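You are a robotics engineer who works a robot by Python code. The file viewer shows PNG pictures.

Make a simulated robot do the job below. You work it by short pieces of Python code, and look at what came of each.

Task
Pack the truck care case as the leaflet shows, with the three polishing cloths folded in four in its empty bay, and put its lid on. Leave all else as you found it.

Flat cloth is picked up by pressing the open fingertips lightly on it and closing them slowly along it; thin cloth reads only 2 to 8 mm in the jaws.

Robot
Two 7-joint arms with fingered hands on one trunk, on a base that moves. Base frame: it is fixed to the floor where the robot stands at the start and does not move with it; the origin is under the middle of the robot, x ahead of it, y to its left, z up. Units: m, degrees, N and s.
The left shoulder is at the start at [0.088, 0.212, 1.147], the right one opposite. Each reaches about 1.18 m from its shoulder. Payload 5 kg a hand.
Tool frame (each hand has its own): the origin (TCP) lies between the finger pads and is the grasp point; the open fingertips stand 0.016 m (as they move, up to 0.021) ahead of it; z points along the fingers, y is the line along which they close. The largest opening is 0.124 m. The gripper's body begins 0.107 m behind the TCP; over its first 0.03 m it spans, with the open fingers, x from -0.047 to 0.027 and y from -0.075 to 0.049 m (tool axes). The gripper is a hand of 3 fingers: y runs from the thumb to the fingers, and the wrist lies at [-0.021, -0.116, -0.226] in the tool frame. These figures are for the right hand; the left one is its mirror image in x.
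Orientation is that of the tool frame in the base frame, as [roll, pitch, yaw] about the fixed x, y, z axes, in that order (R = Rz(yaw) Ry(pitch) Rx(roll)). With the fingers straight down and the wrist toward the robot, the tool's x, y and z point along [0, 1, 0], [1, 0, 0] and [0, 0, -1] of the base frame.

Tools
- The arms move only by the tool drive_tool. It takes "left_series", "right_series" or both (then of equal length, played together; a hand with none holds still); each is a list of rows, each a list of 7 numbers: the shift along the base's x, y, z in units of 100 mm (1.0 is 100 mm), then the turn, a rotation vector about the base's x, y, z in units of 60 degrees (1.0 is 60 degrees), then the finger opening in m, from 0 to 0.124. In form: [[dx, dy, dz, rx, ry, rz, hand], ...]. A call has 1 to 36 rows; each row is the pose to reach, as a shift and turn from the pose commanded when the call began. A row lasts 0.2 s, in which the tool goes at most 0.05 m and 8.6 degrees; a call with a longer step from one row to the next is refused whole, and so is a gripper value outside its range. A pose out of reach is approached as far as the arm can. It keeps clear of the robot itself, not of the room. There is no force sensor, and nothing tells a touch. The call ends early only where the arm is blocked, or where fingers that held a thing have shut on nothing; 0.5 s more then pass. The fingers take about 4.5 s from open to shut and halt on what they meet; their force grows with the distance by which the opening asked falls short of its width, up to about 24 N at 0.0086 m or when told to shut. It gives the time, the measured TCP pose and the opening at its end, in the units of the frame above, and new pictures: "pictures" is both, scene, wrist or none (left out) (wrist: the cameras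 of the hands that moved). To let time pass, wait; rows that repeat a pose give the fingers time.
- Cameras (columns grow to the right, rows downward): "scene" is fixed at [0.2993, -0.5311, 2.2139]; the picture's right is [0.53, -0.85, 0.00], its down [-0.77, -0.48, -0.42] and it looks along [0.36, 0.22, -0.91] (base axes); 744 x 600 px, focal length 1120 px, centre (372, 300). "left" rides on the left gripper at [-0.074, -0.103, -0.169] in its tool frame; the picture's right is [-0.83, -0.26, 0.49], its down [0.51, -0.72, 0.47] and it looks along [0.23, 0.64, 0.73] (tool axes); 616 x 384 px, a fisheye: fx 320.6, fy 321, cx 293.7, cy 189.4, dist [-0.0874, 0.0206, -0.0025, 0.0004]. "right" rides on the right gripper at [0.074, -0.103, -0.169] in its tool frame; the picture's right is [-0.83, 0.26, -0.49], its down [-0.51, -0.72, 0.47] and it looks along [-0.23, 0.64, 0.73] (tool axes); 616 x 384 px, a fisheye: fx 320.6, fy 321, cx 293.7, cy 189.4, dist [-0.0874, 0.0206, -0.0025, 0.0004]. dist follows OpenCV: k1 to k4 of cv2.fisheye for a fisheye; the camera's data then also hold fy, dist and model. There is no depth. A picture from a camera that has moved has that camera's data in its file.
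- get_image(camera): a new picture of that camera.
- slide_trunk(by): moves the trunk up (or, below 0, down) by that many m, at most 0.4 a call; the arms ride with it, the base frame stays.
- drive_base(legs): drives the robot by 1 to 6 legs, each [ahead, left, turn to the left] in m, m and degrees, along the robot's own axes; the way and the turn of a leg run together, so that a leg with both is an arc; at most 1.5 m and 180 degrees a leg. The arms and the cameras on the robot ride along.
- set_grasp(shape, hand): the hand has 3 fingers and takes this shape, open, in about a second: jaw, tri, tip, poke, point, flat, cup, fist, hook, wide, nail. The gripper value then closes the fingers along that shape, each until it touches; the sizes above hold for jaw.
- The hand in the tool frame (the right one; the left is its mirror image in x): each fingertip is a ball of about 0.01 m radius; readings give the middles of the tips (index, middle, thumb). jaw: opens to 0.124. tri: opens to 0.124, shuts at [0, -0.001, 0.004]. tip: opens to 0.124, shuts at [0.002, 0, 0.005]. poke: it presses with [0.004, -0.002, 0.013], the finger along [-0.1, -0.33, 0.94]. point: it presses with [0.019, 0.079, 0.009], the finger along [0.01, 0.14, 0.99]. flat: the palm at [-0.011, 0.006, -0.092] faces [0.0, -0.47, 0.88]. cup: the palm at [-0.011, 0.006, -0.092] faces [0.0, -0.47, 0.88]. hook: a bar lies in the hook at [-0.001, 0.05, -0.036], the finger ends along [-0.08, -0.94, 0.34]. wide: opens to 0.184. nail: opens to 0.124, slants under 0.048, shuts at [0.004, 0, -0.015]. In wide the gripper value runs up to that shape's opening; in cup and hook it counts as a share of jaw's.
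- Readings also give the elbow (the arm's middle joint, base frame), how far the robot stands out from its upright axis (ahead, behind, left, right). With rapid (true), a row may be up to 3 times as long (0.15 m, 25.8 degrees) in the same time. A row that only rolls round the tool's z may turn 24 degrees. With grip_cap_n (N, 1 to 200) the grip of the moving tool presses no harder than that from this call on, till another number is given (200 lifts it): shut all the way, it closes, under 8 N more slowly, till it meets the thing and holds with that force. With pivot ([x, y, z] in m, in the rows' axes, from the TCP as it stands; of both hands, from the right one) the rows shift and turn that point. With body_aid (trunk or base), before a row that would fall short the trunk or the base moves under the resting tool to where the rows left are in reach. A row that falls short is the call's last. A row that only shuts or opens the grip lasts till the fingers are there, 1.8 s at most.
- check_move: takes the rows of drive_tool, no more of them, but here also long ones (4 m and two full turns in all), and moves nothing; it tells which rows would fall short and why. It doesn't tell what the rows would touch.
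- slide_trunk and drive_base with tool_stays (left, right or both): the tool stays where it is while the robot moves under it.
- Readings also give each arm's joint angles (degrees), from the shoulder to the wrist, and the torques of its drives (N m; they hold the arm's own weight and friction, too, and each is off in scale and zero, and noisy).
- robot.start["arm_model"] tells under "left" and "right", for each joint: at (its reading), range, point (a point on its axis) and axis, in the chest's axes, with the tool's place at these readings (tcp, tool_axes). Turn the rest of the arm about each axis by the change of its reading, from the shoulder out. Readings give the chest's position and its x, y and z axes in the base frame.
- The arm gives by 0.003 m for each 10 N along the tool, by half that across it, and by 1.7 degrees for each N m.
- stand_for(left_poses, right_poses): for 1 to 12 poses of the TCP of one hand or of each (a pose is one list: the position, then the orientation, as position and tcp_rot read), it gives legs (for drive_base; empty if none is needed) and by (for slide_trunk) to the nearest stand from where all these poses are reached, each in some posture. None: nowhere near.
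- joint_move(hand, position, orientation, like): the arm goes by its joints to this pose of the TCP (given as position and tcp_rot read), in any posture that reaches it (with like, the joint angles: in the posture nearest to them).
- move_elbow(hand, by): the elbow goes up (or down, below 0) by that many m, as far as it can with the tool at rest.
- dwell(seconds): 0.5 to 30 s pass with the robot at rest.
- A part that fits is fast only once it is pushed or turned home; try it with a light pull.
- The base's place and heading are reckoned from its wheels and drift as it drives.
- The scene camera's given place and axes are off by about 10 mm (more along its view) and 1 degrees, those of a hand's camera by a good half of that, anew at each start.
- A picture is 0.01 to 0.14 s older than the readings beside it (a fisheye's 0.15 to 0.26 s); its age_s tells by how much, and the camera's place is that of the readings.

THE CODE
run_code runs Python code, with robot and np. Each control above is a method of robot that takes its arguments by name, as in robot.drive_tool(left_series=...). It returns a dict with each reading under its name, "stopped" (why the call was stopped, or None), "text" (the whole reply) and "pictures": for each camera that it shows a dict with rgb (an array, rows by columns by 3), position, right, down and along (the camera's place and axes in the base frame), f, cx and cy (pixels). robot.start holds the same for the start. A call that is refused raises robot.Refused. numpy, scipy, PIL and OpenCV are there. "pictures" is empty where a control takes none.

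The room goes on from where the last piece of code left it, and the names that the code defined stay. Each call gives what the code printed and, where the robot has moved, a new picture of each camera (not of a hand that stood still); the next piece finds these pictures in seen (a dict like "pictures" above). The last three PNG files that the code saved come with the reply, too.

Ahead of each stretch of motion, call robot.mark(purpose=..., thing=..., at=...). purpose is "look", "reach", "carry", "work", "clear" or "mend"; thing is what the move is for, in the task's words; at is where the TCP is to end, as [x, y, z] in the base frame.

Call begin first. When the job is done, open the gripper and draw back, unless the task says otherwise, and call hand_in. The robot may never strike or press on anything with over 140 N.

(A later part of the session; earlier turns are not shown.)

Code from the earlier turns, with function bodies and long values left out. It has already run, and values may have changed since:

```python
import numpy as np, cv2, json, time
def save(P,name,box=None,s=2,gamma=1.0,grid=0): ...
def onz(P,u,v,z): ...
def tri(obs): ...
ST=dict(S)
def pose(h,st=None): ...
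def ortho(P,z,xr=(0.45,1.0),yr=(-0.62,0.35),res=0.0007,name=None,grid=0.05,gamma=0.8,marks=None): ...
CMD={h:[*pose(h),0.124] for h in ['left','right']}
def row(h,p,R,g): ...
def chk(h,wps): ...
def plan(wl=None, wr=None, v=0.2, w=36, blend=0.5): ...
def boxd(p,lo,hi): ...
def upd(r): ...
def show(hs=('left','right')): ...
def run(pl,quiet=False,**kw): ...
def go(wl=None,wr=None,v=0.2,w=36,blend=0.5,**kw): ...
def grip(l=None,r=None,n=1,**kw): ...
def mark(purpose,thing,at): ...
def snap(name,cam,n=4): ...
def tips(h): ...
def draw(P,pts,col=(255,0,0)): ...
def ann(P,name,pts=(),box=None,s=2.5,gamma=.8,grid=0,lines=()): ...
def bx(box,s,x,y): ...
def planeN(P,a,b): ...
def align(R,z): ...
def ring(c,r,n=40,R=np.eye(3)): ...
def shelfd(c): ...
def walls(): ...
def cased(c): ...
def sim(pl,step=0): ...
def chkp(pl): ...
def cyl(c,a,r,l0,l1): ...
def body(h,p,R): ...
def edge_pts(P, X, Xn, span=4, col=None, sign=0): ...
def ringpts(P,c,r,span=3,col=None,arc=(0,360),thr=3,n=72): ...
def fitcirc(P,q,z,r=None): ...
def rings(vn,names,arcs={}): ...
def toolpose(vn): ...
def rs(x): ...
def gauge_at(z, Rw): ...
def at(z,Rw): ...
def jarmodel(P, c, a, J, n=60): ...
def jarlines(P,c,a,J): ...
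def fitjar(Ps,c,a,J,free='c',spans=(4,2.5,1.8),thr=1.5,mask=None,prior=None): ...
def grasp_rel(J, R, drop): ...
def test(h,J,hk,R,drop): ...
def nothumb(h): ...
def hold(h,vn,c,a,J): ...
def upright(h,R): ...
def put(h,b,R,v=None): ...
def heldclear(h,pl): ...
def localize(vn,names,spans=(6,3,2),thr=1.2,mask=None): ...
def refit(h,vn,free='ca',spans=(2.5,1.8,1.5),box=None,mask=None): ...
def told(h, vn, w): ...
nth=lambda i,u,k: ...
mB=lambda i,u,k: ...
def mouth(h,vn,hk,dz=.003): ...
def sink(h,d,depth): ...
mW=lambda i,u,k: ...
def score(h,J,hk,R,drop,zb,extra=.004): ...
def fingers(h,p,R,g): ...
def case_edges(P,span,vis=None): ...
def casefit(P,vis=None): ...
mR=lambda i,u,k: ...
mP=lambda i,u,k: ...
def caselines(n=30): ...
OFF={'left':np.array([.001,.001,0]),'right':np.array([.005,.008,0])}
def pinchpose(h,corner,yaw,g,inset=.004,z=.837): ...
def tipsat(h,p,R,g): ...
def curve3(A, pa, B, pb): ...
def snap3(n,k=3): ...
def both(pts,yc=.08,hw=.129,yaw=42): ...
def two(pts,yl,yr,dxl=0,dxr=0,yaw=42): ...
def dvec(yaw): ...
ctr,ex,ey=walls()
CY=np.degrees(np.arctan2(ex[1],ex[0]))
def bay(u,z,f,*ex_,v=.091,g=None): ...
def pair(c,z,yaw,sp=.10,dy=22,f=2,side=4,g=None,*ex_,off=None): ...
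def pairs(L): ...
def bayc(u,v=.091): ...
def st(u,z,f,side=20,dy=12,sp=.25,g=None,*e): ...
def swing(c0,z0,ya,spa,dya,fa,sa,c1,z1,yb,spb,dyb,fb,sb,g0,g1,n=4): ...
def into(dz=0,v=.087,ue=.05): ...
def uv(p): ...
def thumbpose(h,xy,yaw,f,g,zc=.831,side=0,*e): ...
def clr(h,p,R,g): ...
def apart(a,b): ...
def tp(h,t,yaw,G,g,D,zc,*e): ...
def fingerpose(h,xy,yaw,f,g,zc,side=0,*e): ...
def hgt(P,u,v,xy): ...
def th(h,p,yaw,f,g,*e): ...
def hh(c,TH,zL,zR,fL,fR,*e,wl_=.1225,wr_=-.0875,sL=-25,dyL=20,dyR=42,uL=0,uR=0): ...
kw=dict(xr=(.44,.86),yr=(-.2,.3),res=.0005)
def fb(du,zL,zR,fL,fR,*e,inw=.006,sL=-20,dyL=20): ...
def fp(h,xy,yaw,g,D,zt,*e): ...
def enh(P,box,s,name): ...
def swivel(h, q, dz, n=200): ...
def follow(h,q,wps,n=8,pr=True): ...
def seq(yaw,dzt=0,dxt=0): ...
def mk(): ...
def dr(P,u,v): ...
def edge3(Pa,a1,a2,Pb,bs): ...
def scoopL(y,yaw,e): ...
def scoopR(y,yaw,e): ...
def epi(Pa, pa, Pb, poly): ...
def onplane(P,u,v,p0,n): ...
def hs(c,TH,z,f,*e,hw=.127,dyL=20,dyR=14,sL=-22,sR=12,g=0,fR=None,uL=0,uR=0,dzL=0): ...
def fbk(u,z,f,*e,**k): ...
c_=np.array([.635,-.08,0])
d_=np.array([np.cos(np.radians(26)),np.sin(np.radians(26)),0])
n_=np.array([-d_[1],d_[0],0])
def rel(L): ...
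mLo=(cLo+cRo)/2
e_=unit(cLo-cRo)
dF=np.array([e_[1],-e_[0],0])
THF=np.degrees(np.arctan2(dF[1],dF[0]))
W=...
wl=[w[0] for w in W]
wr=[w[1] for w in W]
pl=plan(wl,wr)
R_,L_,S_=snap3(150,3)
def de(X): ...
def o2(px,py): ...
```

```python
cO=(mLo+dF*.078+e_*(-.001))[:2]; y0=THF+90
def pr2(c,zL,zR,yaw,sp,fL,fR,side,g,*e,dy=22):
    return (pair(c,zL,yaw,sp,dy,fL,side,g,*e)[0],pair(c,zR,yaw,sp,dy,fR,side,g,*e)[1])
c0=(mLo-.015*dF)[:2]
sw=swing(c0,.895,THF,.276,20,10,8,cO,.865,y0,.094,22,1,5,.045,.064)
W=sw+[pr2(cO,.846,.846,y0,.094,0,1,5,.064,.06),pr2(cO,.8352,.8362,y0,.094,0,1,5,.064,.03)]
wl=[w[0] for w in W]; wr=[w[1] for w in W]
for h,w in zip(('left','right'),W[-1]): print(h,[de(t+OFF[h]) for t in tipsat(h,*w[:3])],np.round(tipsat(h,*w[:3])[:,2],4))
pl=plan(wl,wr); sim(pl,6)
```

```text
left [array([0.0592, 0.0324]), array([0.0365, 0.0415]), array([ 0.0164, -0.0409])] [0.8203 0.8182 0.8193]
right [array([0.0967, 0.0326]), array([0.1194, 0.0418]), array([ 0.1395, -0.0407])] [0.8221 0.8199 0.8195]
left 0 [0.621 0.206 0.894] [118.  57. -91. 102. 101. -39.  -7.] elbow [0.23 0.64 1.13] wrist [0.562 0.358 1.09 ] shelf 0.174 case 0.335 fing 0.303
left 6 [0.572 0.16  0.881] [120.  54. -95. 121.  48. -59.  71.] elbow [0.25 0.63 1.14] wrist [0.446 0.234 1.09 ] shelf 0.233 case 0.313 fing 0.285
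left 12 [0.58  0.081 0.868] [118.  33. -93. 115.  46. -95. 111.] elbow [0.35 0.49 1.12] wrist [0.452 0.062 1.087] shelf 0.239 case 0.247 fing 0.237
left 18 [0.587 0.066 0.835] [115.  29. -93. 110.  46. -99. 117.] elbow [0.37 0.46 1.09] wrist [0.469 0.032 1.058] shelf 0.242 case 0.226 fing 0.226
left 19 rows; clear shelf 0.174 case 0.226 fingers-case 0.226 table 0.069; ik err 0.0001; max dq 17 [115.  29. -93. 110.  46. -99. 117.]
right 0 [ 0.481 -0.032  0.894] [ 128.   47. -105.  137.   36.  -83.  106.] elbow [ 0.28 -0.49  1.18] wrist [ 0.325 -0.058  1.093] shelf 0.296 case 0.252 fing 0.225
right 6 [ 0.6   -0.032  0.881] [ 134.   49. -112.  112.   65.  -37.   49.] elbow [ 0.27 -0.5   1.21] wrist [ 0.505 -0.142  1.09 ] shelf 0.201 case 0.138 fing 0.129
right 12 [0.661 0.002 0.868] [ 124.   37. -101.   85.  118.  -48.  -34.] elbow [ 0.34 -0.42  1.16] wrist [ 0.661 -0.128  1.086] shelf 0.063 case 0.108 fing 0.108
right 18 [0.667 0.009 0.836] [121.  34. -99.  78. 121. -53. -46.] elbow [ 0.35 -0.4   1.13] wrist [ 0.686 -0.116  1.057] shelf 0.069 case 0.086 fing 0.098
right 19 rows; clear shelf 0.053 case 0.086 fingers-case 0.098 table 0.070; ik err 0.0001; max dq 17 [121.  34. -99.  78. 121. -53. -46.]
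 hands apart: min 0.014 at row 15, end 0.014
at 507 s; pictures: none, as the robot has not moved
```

```python
mark('reach','orange polishing cloth',wl[-1][0])
r=run(pl)
print(tips('left'),tips('right'))
dv=[(pose(h)[0]-CMD[h][0])[2] for h in ('left','right')]; print(dv)
if all(.001<d<.0055 for d in dv):
    W=[pr2(cO,.8352,.8362,y0,.099,0,1,4.5,.034,.05,1.4)]
    pl=plan([w[0] for w in W],[w[1] for w in W])
    mark('work','orange polishing cloth',W[-1][0][0])
    r=run(pl)
    print(tips('left'),tips('right'))
R_,L_,S_=snap3(151,2)
save(L_,'l151.png',None,2); save(R_,'r151.png',None,2); ortho(S_,.8235,name='o151.png',**kw)
```

```text
t 510.9 chest [-0.0816, 0.0505, 1.1631]
left pos [0.5874 0.066  0.8379] dev mm [0.  0.5 2.7] deg [ 0.2 -0.3 -0.1] grip 0.0626 q [115.8, 29.0, -93.4, 110.0, 46.5, -98.9, 117.1] elbow [0.3691, 0.462, 1.097] tau [36.01, 1.1, 19.02, 1.41, -0.57, 0.25, -0.26]
right pos [0.6672 0.0095 0.8393] dev mm [-0.2  0.8  3.1] deg [-0.1  0.  -0.3] grip 0.0637 q [120.6, 33.7, -97.9, 78.7, 119.9, -53.8, -44.7] elbow [0.3519, -0.3979, 1.131] tau [48.9, 0.35, 19.85, -1.42, 0.39, 0.64, -0.28]
[[0.6282 0.0795 0.8342]
 [0.6142 0.0989 0.8322]
 [0.5531 0.0426 0.8345]] [[ 0.6619  0.0524  0.8361]
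 [ 0.6866  0.0474  0.8356]
 [ 0.6587 -0.033   0.8344]]
[np.float64(0.0026999999999999247), np.float64(0.0030999999999999917)]
t 513.6 chest [-0.0813, 0.0506, 1.163]
left pos [0.5851 0.0674 0.8372] dev mm [-0.2  0.5  2. ] deg [ 0.2 -0.2 -0.3] grip 0.0267 q [115.8, 29.0, -93.4, 110.2, 46.7, -99.2, 116.8] elbow [0.3691, 0.462, 1.097] tau [33.93, 0.72, 20.28, 1.4, -0.48, -0.19, -0.46]
right pos [0.669  0.0078 0.8383] dev mm [-0.5  0.5  2.1] deg [-0.  0.  0.] grip 0.028 q [120.5, 33.8, -97.7, 78.6, 119.7, -53.9, -45.3] elbow [0.352, -0.399, 1.13] tau [50.08, 2.07, 20.89, -1.53, 0.3, 0.82, -0.32]
[[0.6111 0.0711 0.8331]
 [0.597  0.09   0.8323]
 [0.569  0.0543 0.8339]] [[ 0.6607  0.0329  0.8347]
 [ 0.6847  0.0264  0.8338]
 [ 0.6655 -0.0139  0.8351]]
at 514 s; pictures: scene, right, left, l151.png, r151.png, o151.png
```

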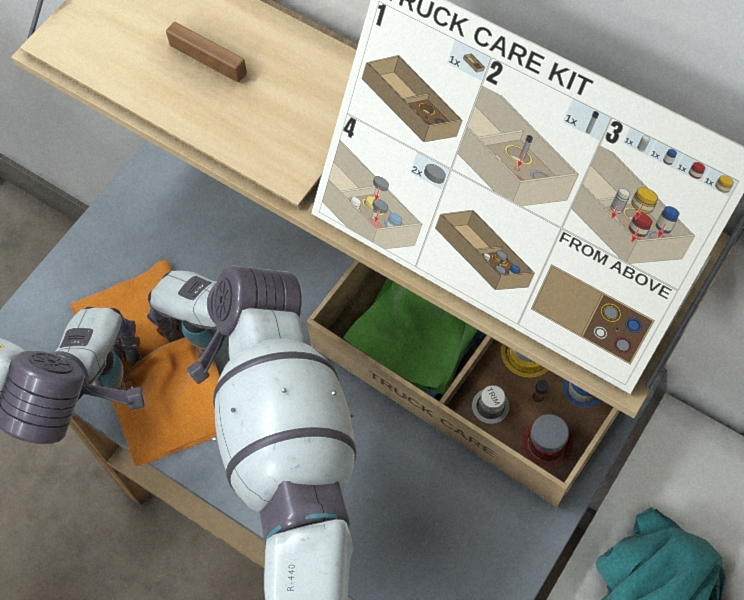

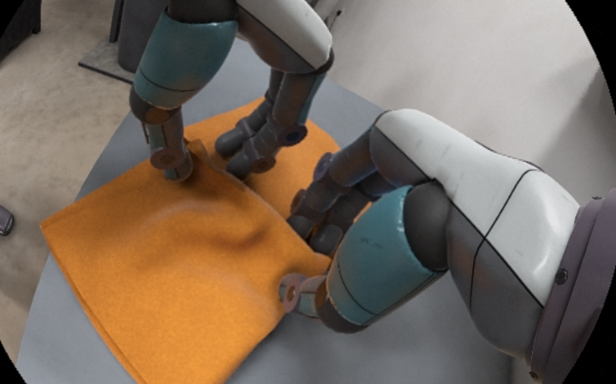

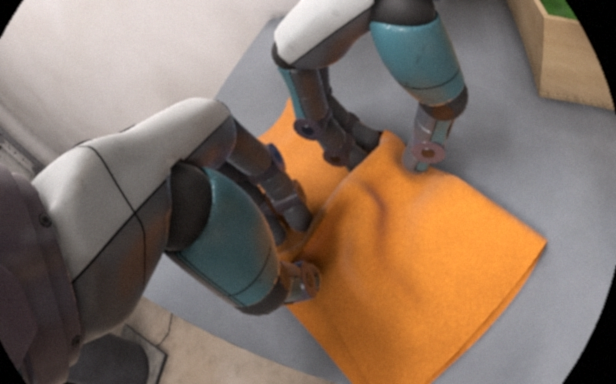

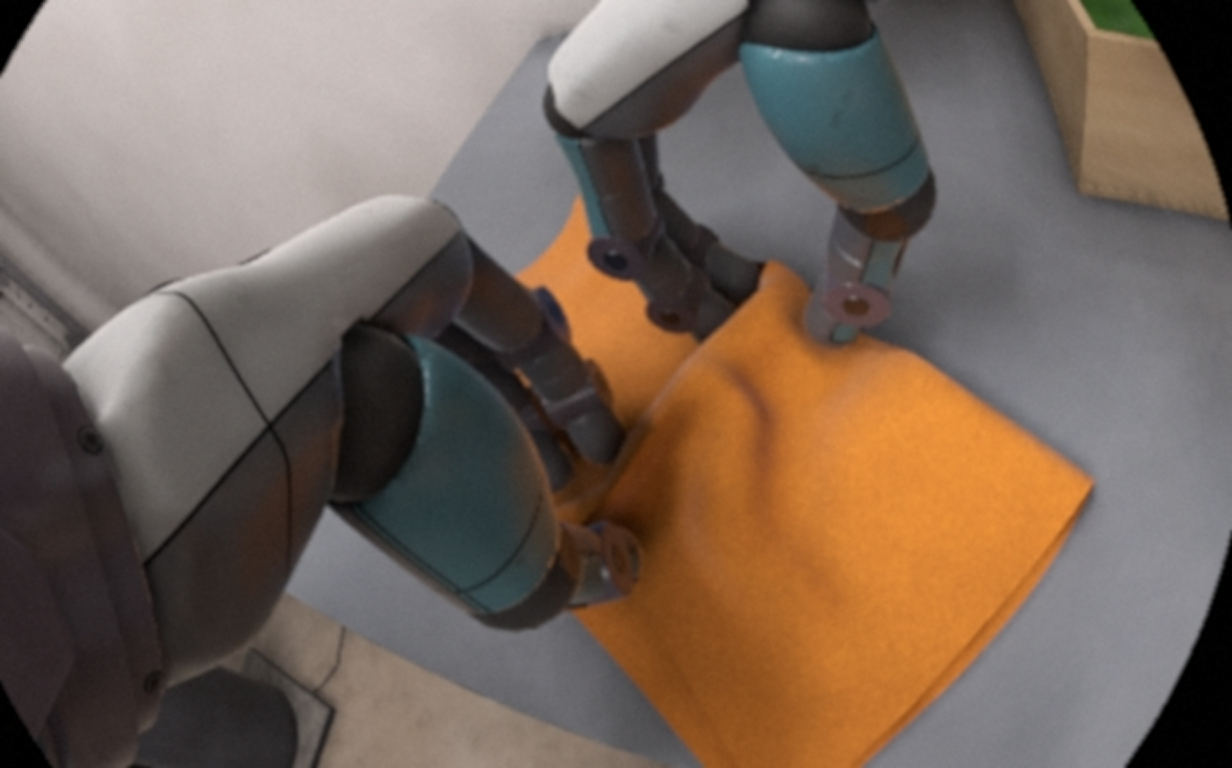

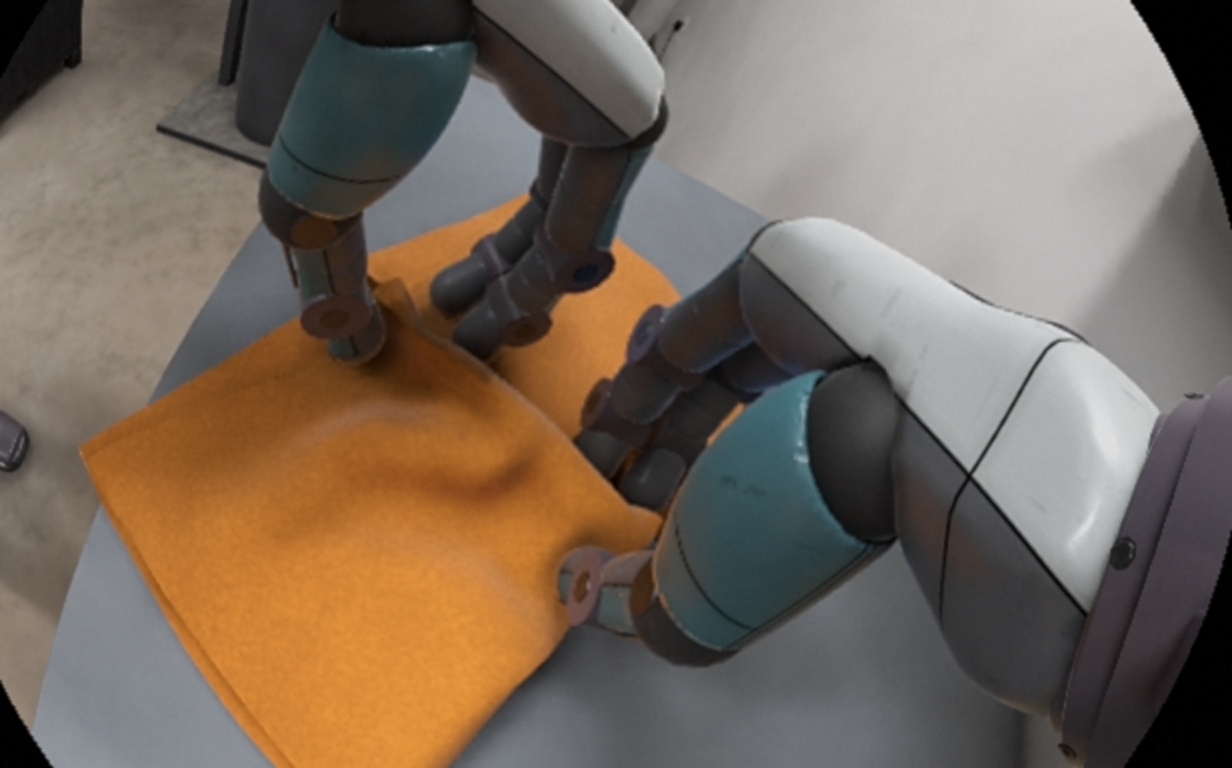

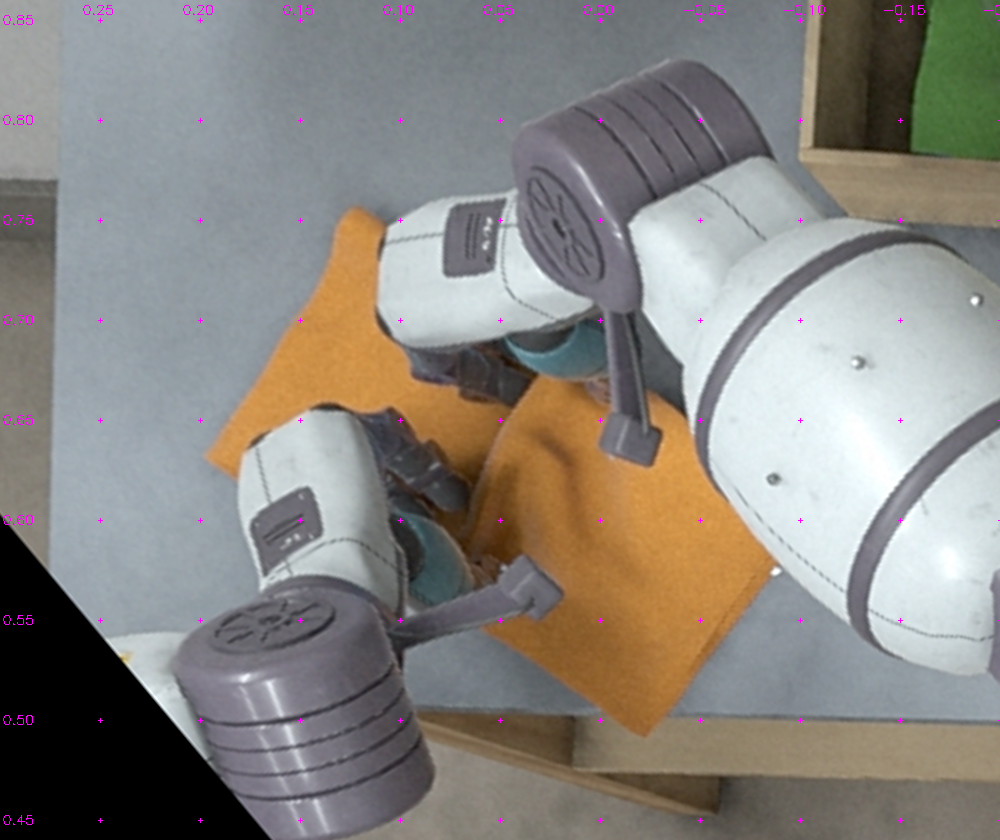

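```python
ax=e_[:2]; cP=cO+ax*.009; yP=y0
W=[pr2(cP,.8355,.8362,yP,.100,.5,1,4,0.,.05,1.3),pr2(cP,.8355,.8362,yP,.100,.5,1,4,0.,.05,.6)]
pl=plan([w[0] for w in W],[w[1] for w in W]); sim(pl,0)
mark('work','orange polishing cloth',W[-1][0][0])
r=run(pl)
print(ST['left_fingertips'],ST['right_fingertips'])
R_,L_,S_=snap3(152,2)
save(L_,'l152.png',None,2); save(R_,'r152.png',None,2)
W=[pair(cP,.86,yP,.100,22,2,4,0.,.05),pair(cP+[-.016,-.004],.925,53,.100,22,4,4,0.,.10),pair([.615,.016],.978,45,.100,22,7,4,0.,.12),pair([.635,-.08],.995,26,.100,22,12,4,0.,.12)]
pl=plan([w[0] for w in W],[w[1] for w in W]); sim(pl,0)
```

```text
left 12 rows; clear shelf 0.241 case 0.225 fingers-case 0.227 table 0.069; ik err 0.0000; max dq 0 [116.  29. -94. 110.  47. -99. 116.]
right 12 rows; clear shelf 0.066 case 0.085 fingers-case 0.100 table 0.071; ik err 0.0000; max dq 0 [120.  33. -98.  78. 119. -53. -45.]
 hands apart: min 0.025 at row 11, end 0.025
t 516.2 chest [-0.0812, 0.0505, 1.163]
left pos [0.5897 0.0752 0.8367] dev mm [0.  0.5 1.2] deg [-0.1  0.2  0.2] grip 0.0099 q [115.8, 29.5, -93.2, 109.6, 46.9, -99.3, 116.1] elbow [0.368, 0.4651, 1.0969] tau [38.06, 2.71, 20.75, 0.52, -0.89, -0.3, -0.38]
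right pos [0.6747 0.015  0.8382] dev mm [-0.1  0.3  2. ] deg [-0.  -0.2  0.1] grip 0.0084 q [120.4, 32.9, -97.5, 77.9, 119.1, -53.5, -45.1] elbow [0.3547, -0.3921, 1.1291] tau [49.92, 2.14, 20.65, -2.56, 0.14, 0.93, -0.51]
[[-0.0117, 0.0133, 0.0035], [0.0126, 0.0125, 0.0034], [-0.0023, -0.0068, 0.0013]] [[0.0125, 0.0116, 0.0035], [-0.0132, 0.0131, 0.0033], [0.0018, -0.0082, 0.0022]]
left 16 rows; clear shelf 0.133 case 0.211 fingers-case 0.160 table 0.072; ik err 0.0002; max dq 3 [127.  25. -90. 111.  45. -87.  92.]
right 16 rows; clear shelf 0.038 case 0.090 fingers-case 0.102 table 0.073; ik err 0.0001; max dq 3 [ 134.   57. -101.   99.  109.  -40.  -12.]
 hands apart: min 0.025 at row 0, end 0.042
at 516 s; pictures: scene, right, left, l152.png, r152.png
```

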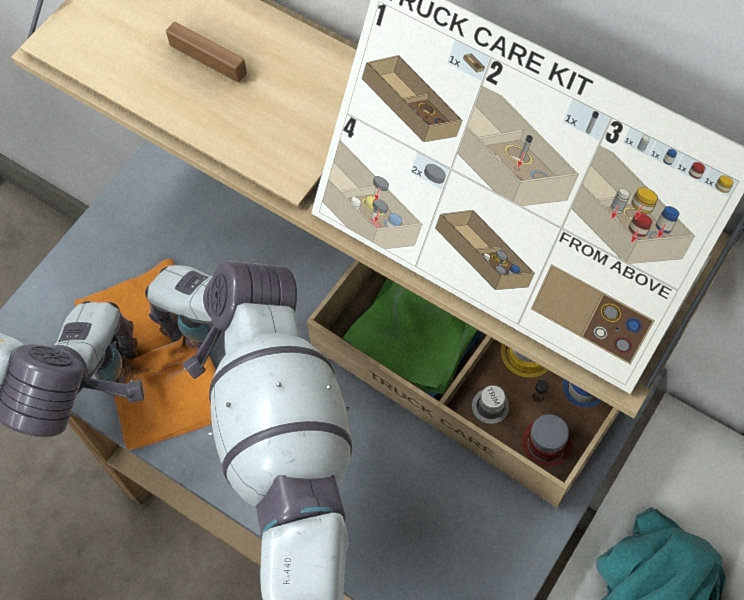

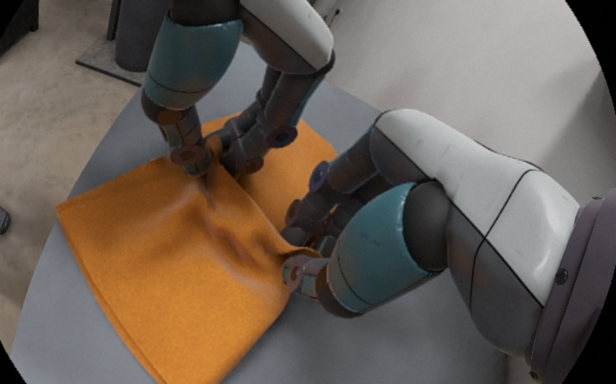

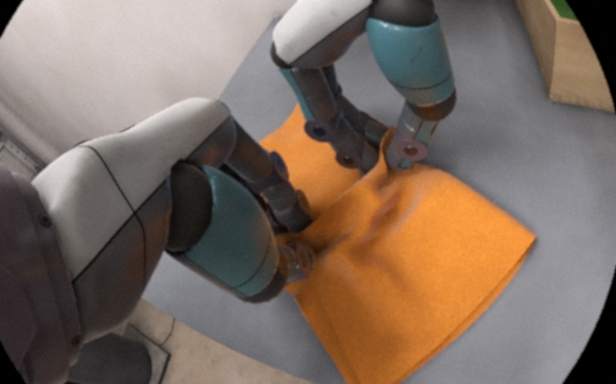

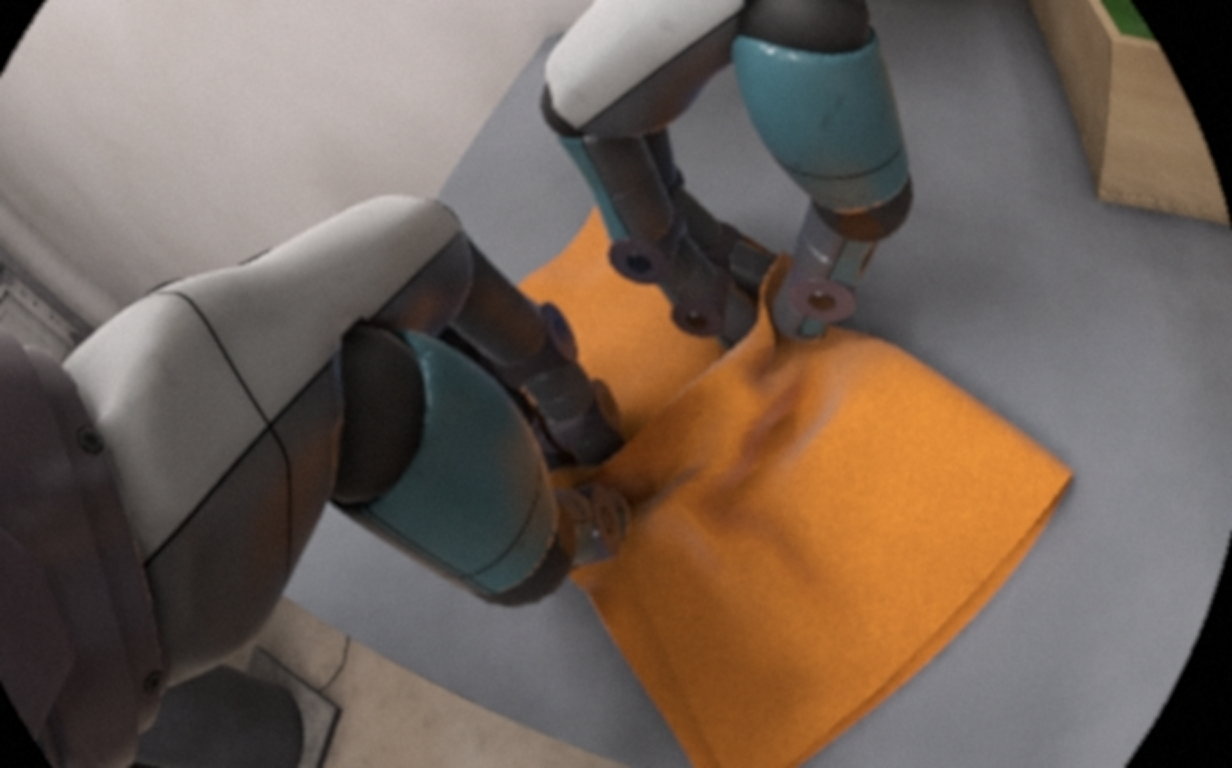

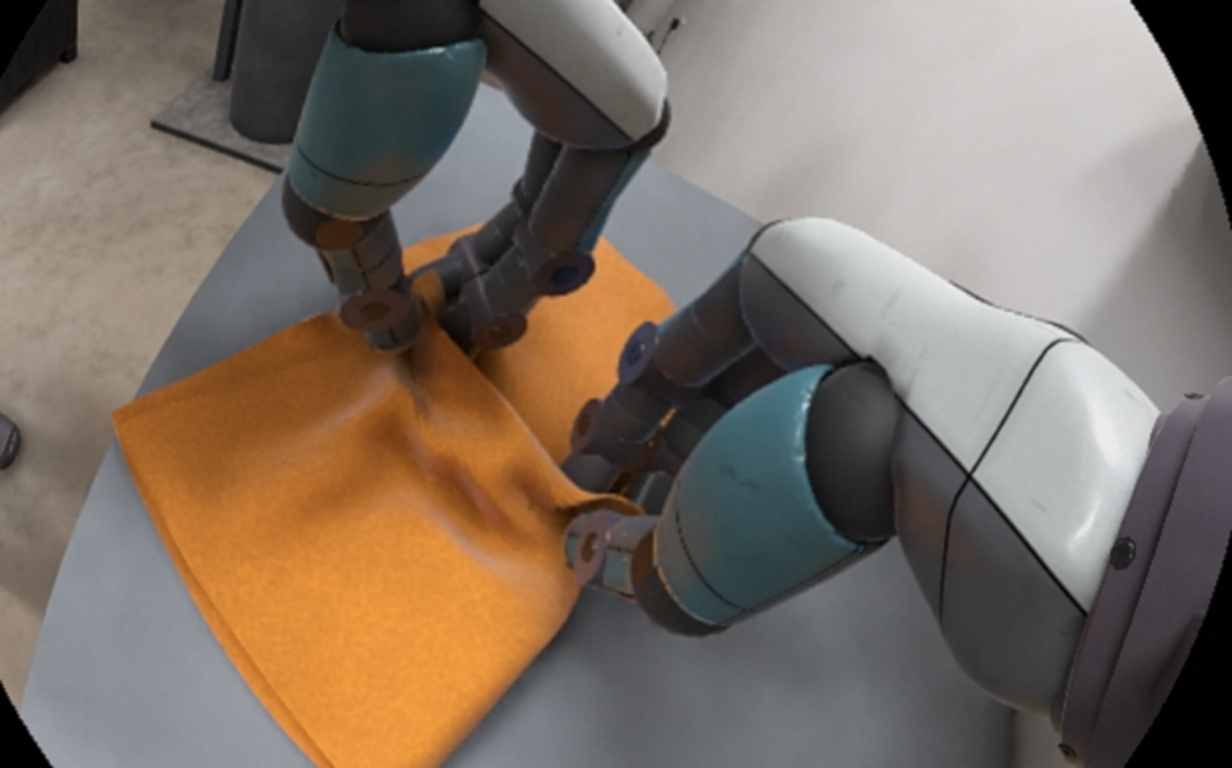

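```python
mark('carry','orange polishing cloth',W[-1][0][0])
r=run(pl)
R_,L_,S_=snap3(153,3)
save(L_,'l153.png',None,2); save(R_,'r153.png',None,2)
save(S_,'s153.png',(100,200,520,520),3,.8)
```

```text
t 519.9 chest [-0.0807, 0.0506, 1.1626]
left pos [ 0.6121 -0.0359  0.9956] dev mm [0.  0.2 0.6] deg [-0.1  0.   0.1] grip 0.0091 q [127.3, 24.7, -90.2, 110.8, 45.3, -87.0, 92.6] elbow [0.3852, 0.4281, 1.1871] tau [38.08, 1.05, 22.32, -2.86, -1.35, 0.33, -0.31]
right pos [ 0.6567 -0.1316  0.9954] dev mm [0.  0.6 0.4] deg [0.  0.2 0.1] grip 0.0069 q [135.1, 56.4, -102.0, 98.9, 109.5, -39.4, -12.0] elbow [0.224, -0.5409, 1.2072] tau [41.52, -3.14, 23.9, -4.5, -0.06, 1.66, -0.34]
at 520 s; pictures: scene, right, left, l153.png, r153.png, s153.png
```

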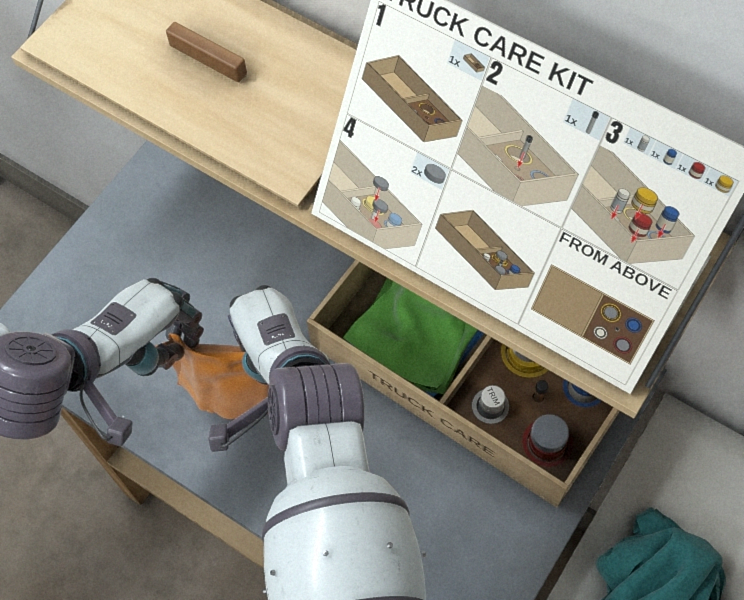

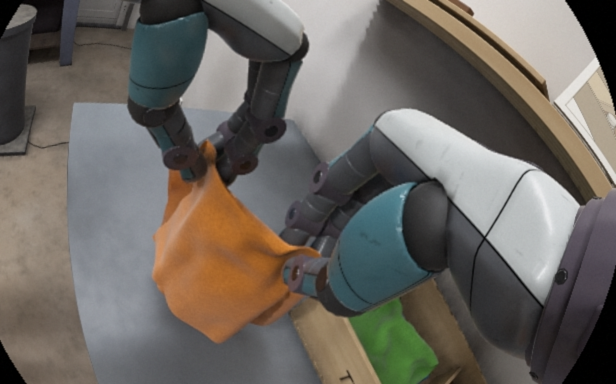

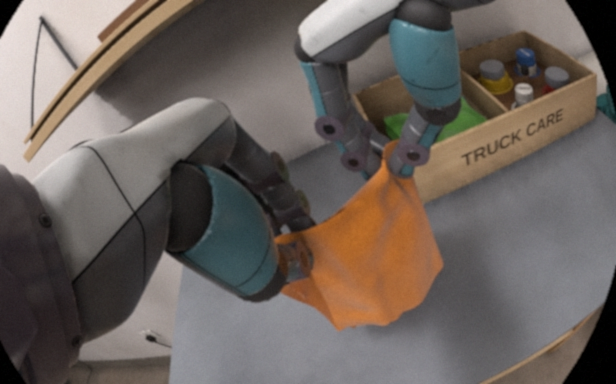

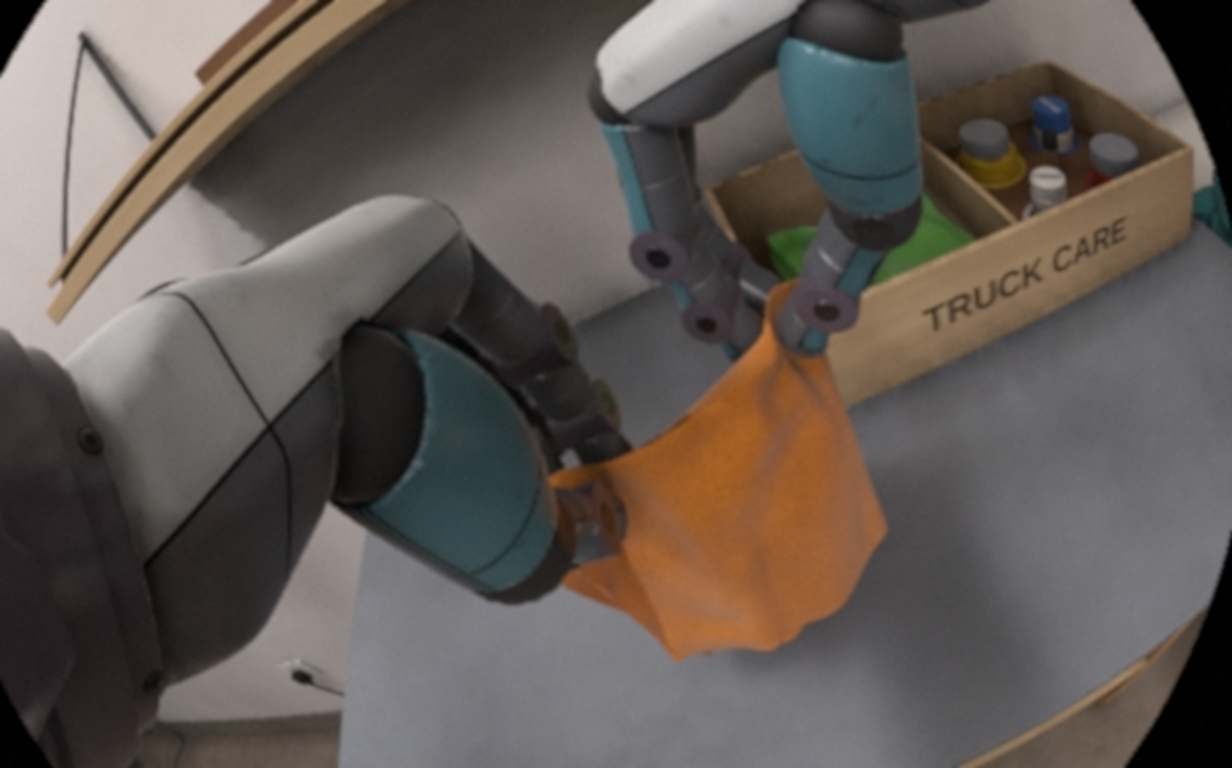

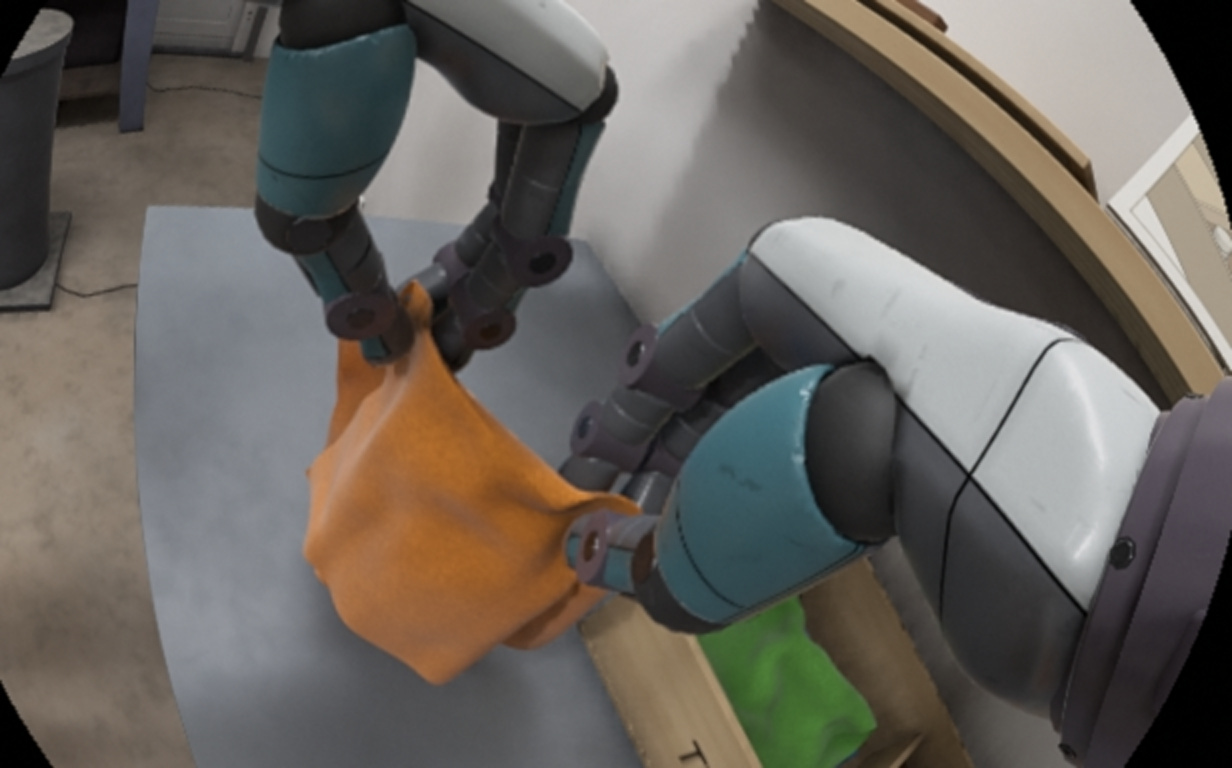

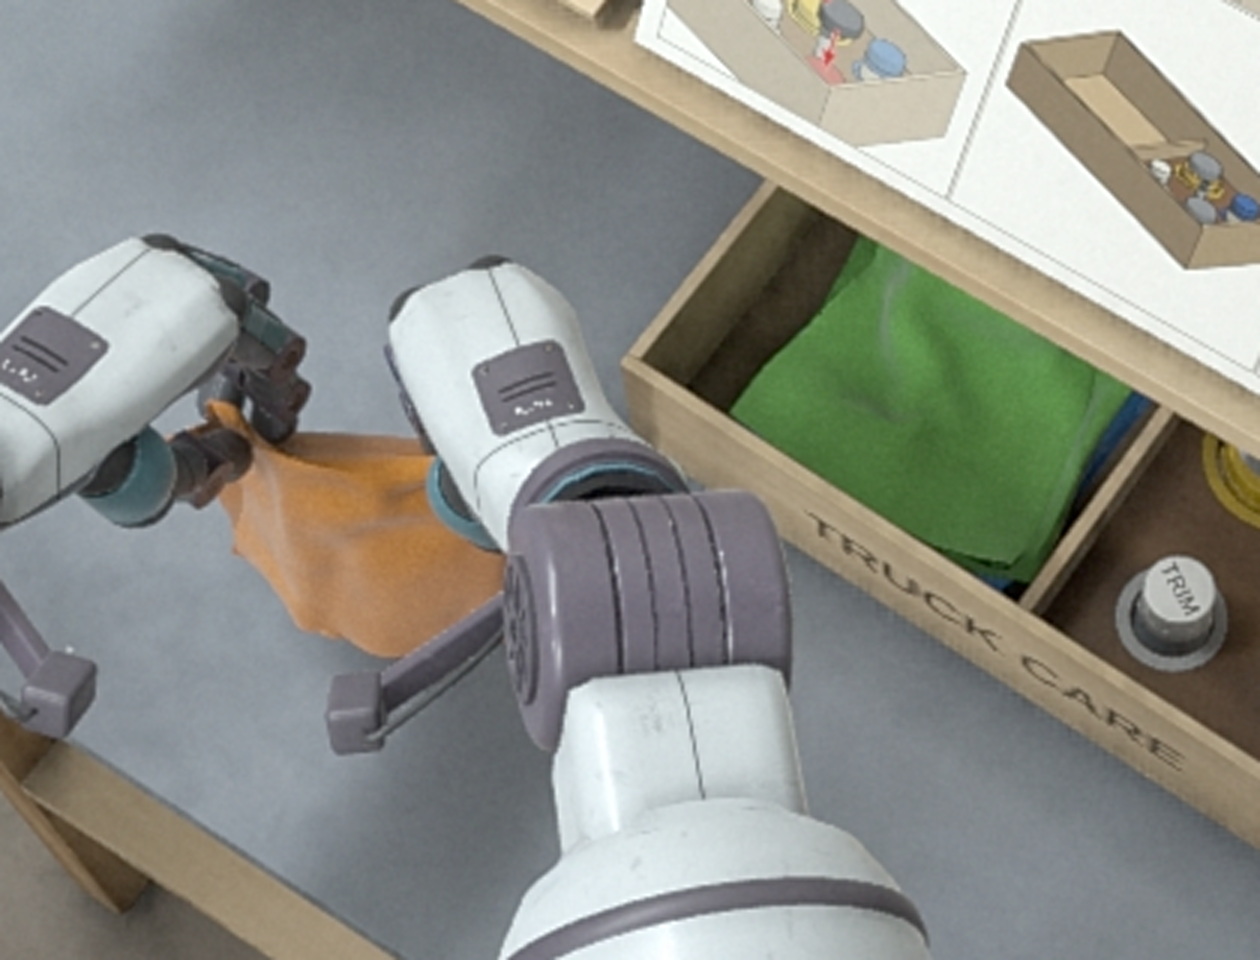

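```python
A=tri([(L_,339,330),(R_,153.5,236)]); B=tri([(L_,443,265),(R_,218,342)])
print(A,B)
for X in (A[0],B[0]): print((X-c_)@d_,(X-c_)@n_,X[2])
vG=.088
I=into(.024,vG,.045)
W=[pair(bayc(-.18,vG),.995,CY,.100,22,18,2,0.,.15)]+I
for w in I: print(np.round(uv(w[0][0]),3),np.round(uv(w[1][0]),3))
pl=plan([w[0] for w in W],[w[1] for w in W]); sim(pl,3)
```

```text
(array([ 0.6022, -0.0192,  0.8755]), [array([-0.1, -0.1]), array([-0.1,  0.1])]) (array([ 0.6313, -0.1367,  0.8626]), [array([0.1, 0.1]), array([ 0.1, -0.1])])
-0.002832950329563001 0.0690639148363013 0.875520278407331
-0.028191614989242778 -0.0492845497327698 0.8625532595706717
[-0.096  0.137  0.975] [-0.095  0.031  0.975]
[-0.026  0.137  0.932] [-0.025  0.031  0.932]
[0.009 0.137 0.899] [0.01  0.031 0.899]
[0.044 0.137 0.877] [0.045 0.031 0.877]
left 0 [ 0.614 -0.041  0.995] [127.  24. -90. 110.  45. -86.  92.] elbow [0.39 0.43 1.19] wrist [ 0.452 -0.013  1.189] shelf 0.132 case 0.209 fing 0.156
left 3 [ 0.635 -0.105  0.995] [127.  20. -91. 105.  43. -75.  83.] elbow [0.4  0.39 1.18] wrist [ 0.474 -0.043  1.181] shelf 0.114 case 0.181 fing 0.124
left 6 [ 0.669 -0.173  0.992] [126.  16. -91.  96.  42. -62.  72.] elbow [0.41 0.35 1.17] wrist [ 0.514 -0.075  1.169] shelf 0.091 case 0.161 fing 0.094
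left 9 [ 0.767 -0.186  0.961] [122.  11. -93.  81.  38. -49.  67.] elbow [0.41 0.32 1.14] wrist [ 0.601 -0.079  1.122] shelf 0.083 case 0.105 fing 0.039
left 12 [ 0.836 -0.189  0.913] [120.   5. -95.  63.  44. -41.  58.] elbow [0.42 0.27 1.13] wrist [ 0.675 -0.09   1.082] shelf 0.056 case 0.056 fing 0.032
left 15 [ 0.875 -0.191  0.884] [118.   0. -96.  51.  50. -36.  50.] elbow [0.41 0.23 1.11] wrist [ 0.715 -0.094  1.056] shelf 0.057 case 0.031 fing 0.023
left 17 [ 0.886 -0.191  0.877] [118.  -1. -96.  47.  52. -34.  47.] elbow [0.41 0.21 1.11] wrist [ 0.725 -0.094  1.049] shelf 0.060 case 0.025 fing 0.021
left 18 rows; clear shelf 0.054 case 0.025 fingers-case 0.021 table 0.102; ik err 0.0001; max dq 7 [118.  -1. -96.  47.  52. -34.  47.]
right 0 [ 0.657 -0.138  0.995] [ 135.   57. -102.   99.  108.  -39.  -11.] elbow [ 0.22 -0.54  1.21] wrist [ 0.574 -0.28   1.189] shelf 0.090 case 0.164 fing 0.102
right 3 [ 0.657 -0.206  0.995] [ 139.   64. -107.  104.   94.  -34.    6.] elbow [ 0.17 -0.58  1.21] wrist [ 0.536 -0.328  1.182] shelf 0.092 case 0.165 fing 0.101
right 6 [ 0.668 -0.279  0.992] [ 141.   69. -110.  106.   76.  -32.   26.] elbow [ 0.13 -0.6   1.2 ] wrist [ 0.51  -0.371  1.169] shelf 0.090 case 0.159 fing 0.092
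right 9 [ 0.763 -0.292  0.961] [ 135.   61. -111.   92.   75.  -21.   25.] elbow [ 0.19 -0.57  1.19] wrist [ 0.588 -0.383  1.122] shelf 0.084 case 0.104 fing 0.040
right 12 [ 0.833 -0.295  0.913] [ 131.   52. -111.   78.   88.  -19.   12.] elbow [ 0.25 -0.52  1.18] wrist [ 0.662 -0.379  1.082] shelf 0.060 case 0.057 fing 0.033
right 15 [ 0.871 -0.297  0.884] [ 126.   47. -108.   68.   98.  -19.    0.] elbow [ 0.29 -0.49  1.16] wrist [ 0.703 -0.379  1.056] shelf 0.059 case 0.053 fing 0.018
right 17 [ 0.882 -0.298  0.877] [ 124.   46. -106.   65.  100.  -19.   -3.] elbow [ 0.29 -0.48  1.15] wrist [ 0.713 -0.379  1.049] shelf 0.061 case 0.047 fing 0.015
right 18 rows; clear shelf 0.057 case 0.047 fingers-case 0.015 table 0.102; ik err 0.0001; max dq 7 [ 124.   46. -106.   65.  100.  -19.   -3.]
 hands apart: min 0.039 at row 3, end 0.042
at 520 s; pictures: none, as the robot has not moved
```

```python
I2=[((w[0][0]-ey*.002,)+tuple(w[0][1:]),(w[1][0]+ey*.002,)+tuple(w[1][1:])) for w in I]
W=[pair(bayc(-.18,vG),.995,CY,.100,22,18,2,0.,.15)]+I2
pl=plan([w[0] for w in W],[w[1] for w in W]); sim(pl,0)
mark('carry','orange polishing cloth',W[-1][0][0])
r=run(pl)
R_,L_,S_=snap3(154,3)
save(L_,'l154.png',None,2); save(R_,'r154.png',None,2)
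save(S_,'s154.png',(250,200,600,480),3,.8)
```

```text
left 18 rows; clear shelf 0.054 case 0.026 fingers-case 0.021 table 0.102; ik err 0.0001; max dq 7 [118.  -2. -96.  47.  52. -34.  47.]
right 18 rows; clear shelf 0.057 case 0.047 fingers-case 0.017 table 0.102; ik err 0.0001; max dq 7 [ 124.   46. -106.   65.  100.  -19.   -3.]
 hands apart: min 0.038 at row 17, end 0.038
t 524.3 chest [-0.081, 0.0503, 1.1638]
left pos [ 0.8848 -0.1923  0.8769] dev mm [-0.6  1.  -0.1] deg [-0.  -0.1 -0.1] grip 0.0091 q [117.1, -1.5, -94.3, 47.3, 50.7, -34.5, 46.6] elbow [0.4109, 0.2132, 1.1031] tau [46.59, 0.31, 17.44, 0.11, -0.58, 1.19, -0.2]
right pos [ 0.8819 -0.2953  0.8781] dev mm [0.1 0.2 1.1] deg [ 0.2 -0.2  0.1] grip 0.0067 q [123.0, 45.8, -104.6, 65.2, 98.6, -19.7, -2.7] elbow [0.2932, -0.4811, 1.1449] tau [51.81, 1.38, 21.39, -3.23, 0.07, 2.14, -0.17]
at 524 s; pictures: scene, right, left, l154.png, r154.png, s154.png
```

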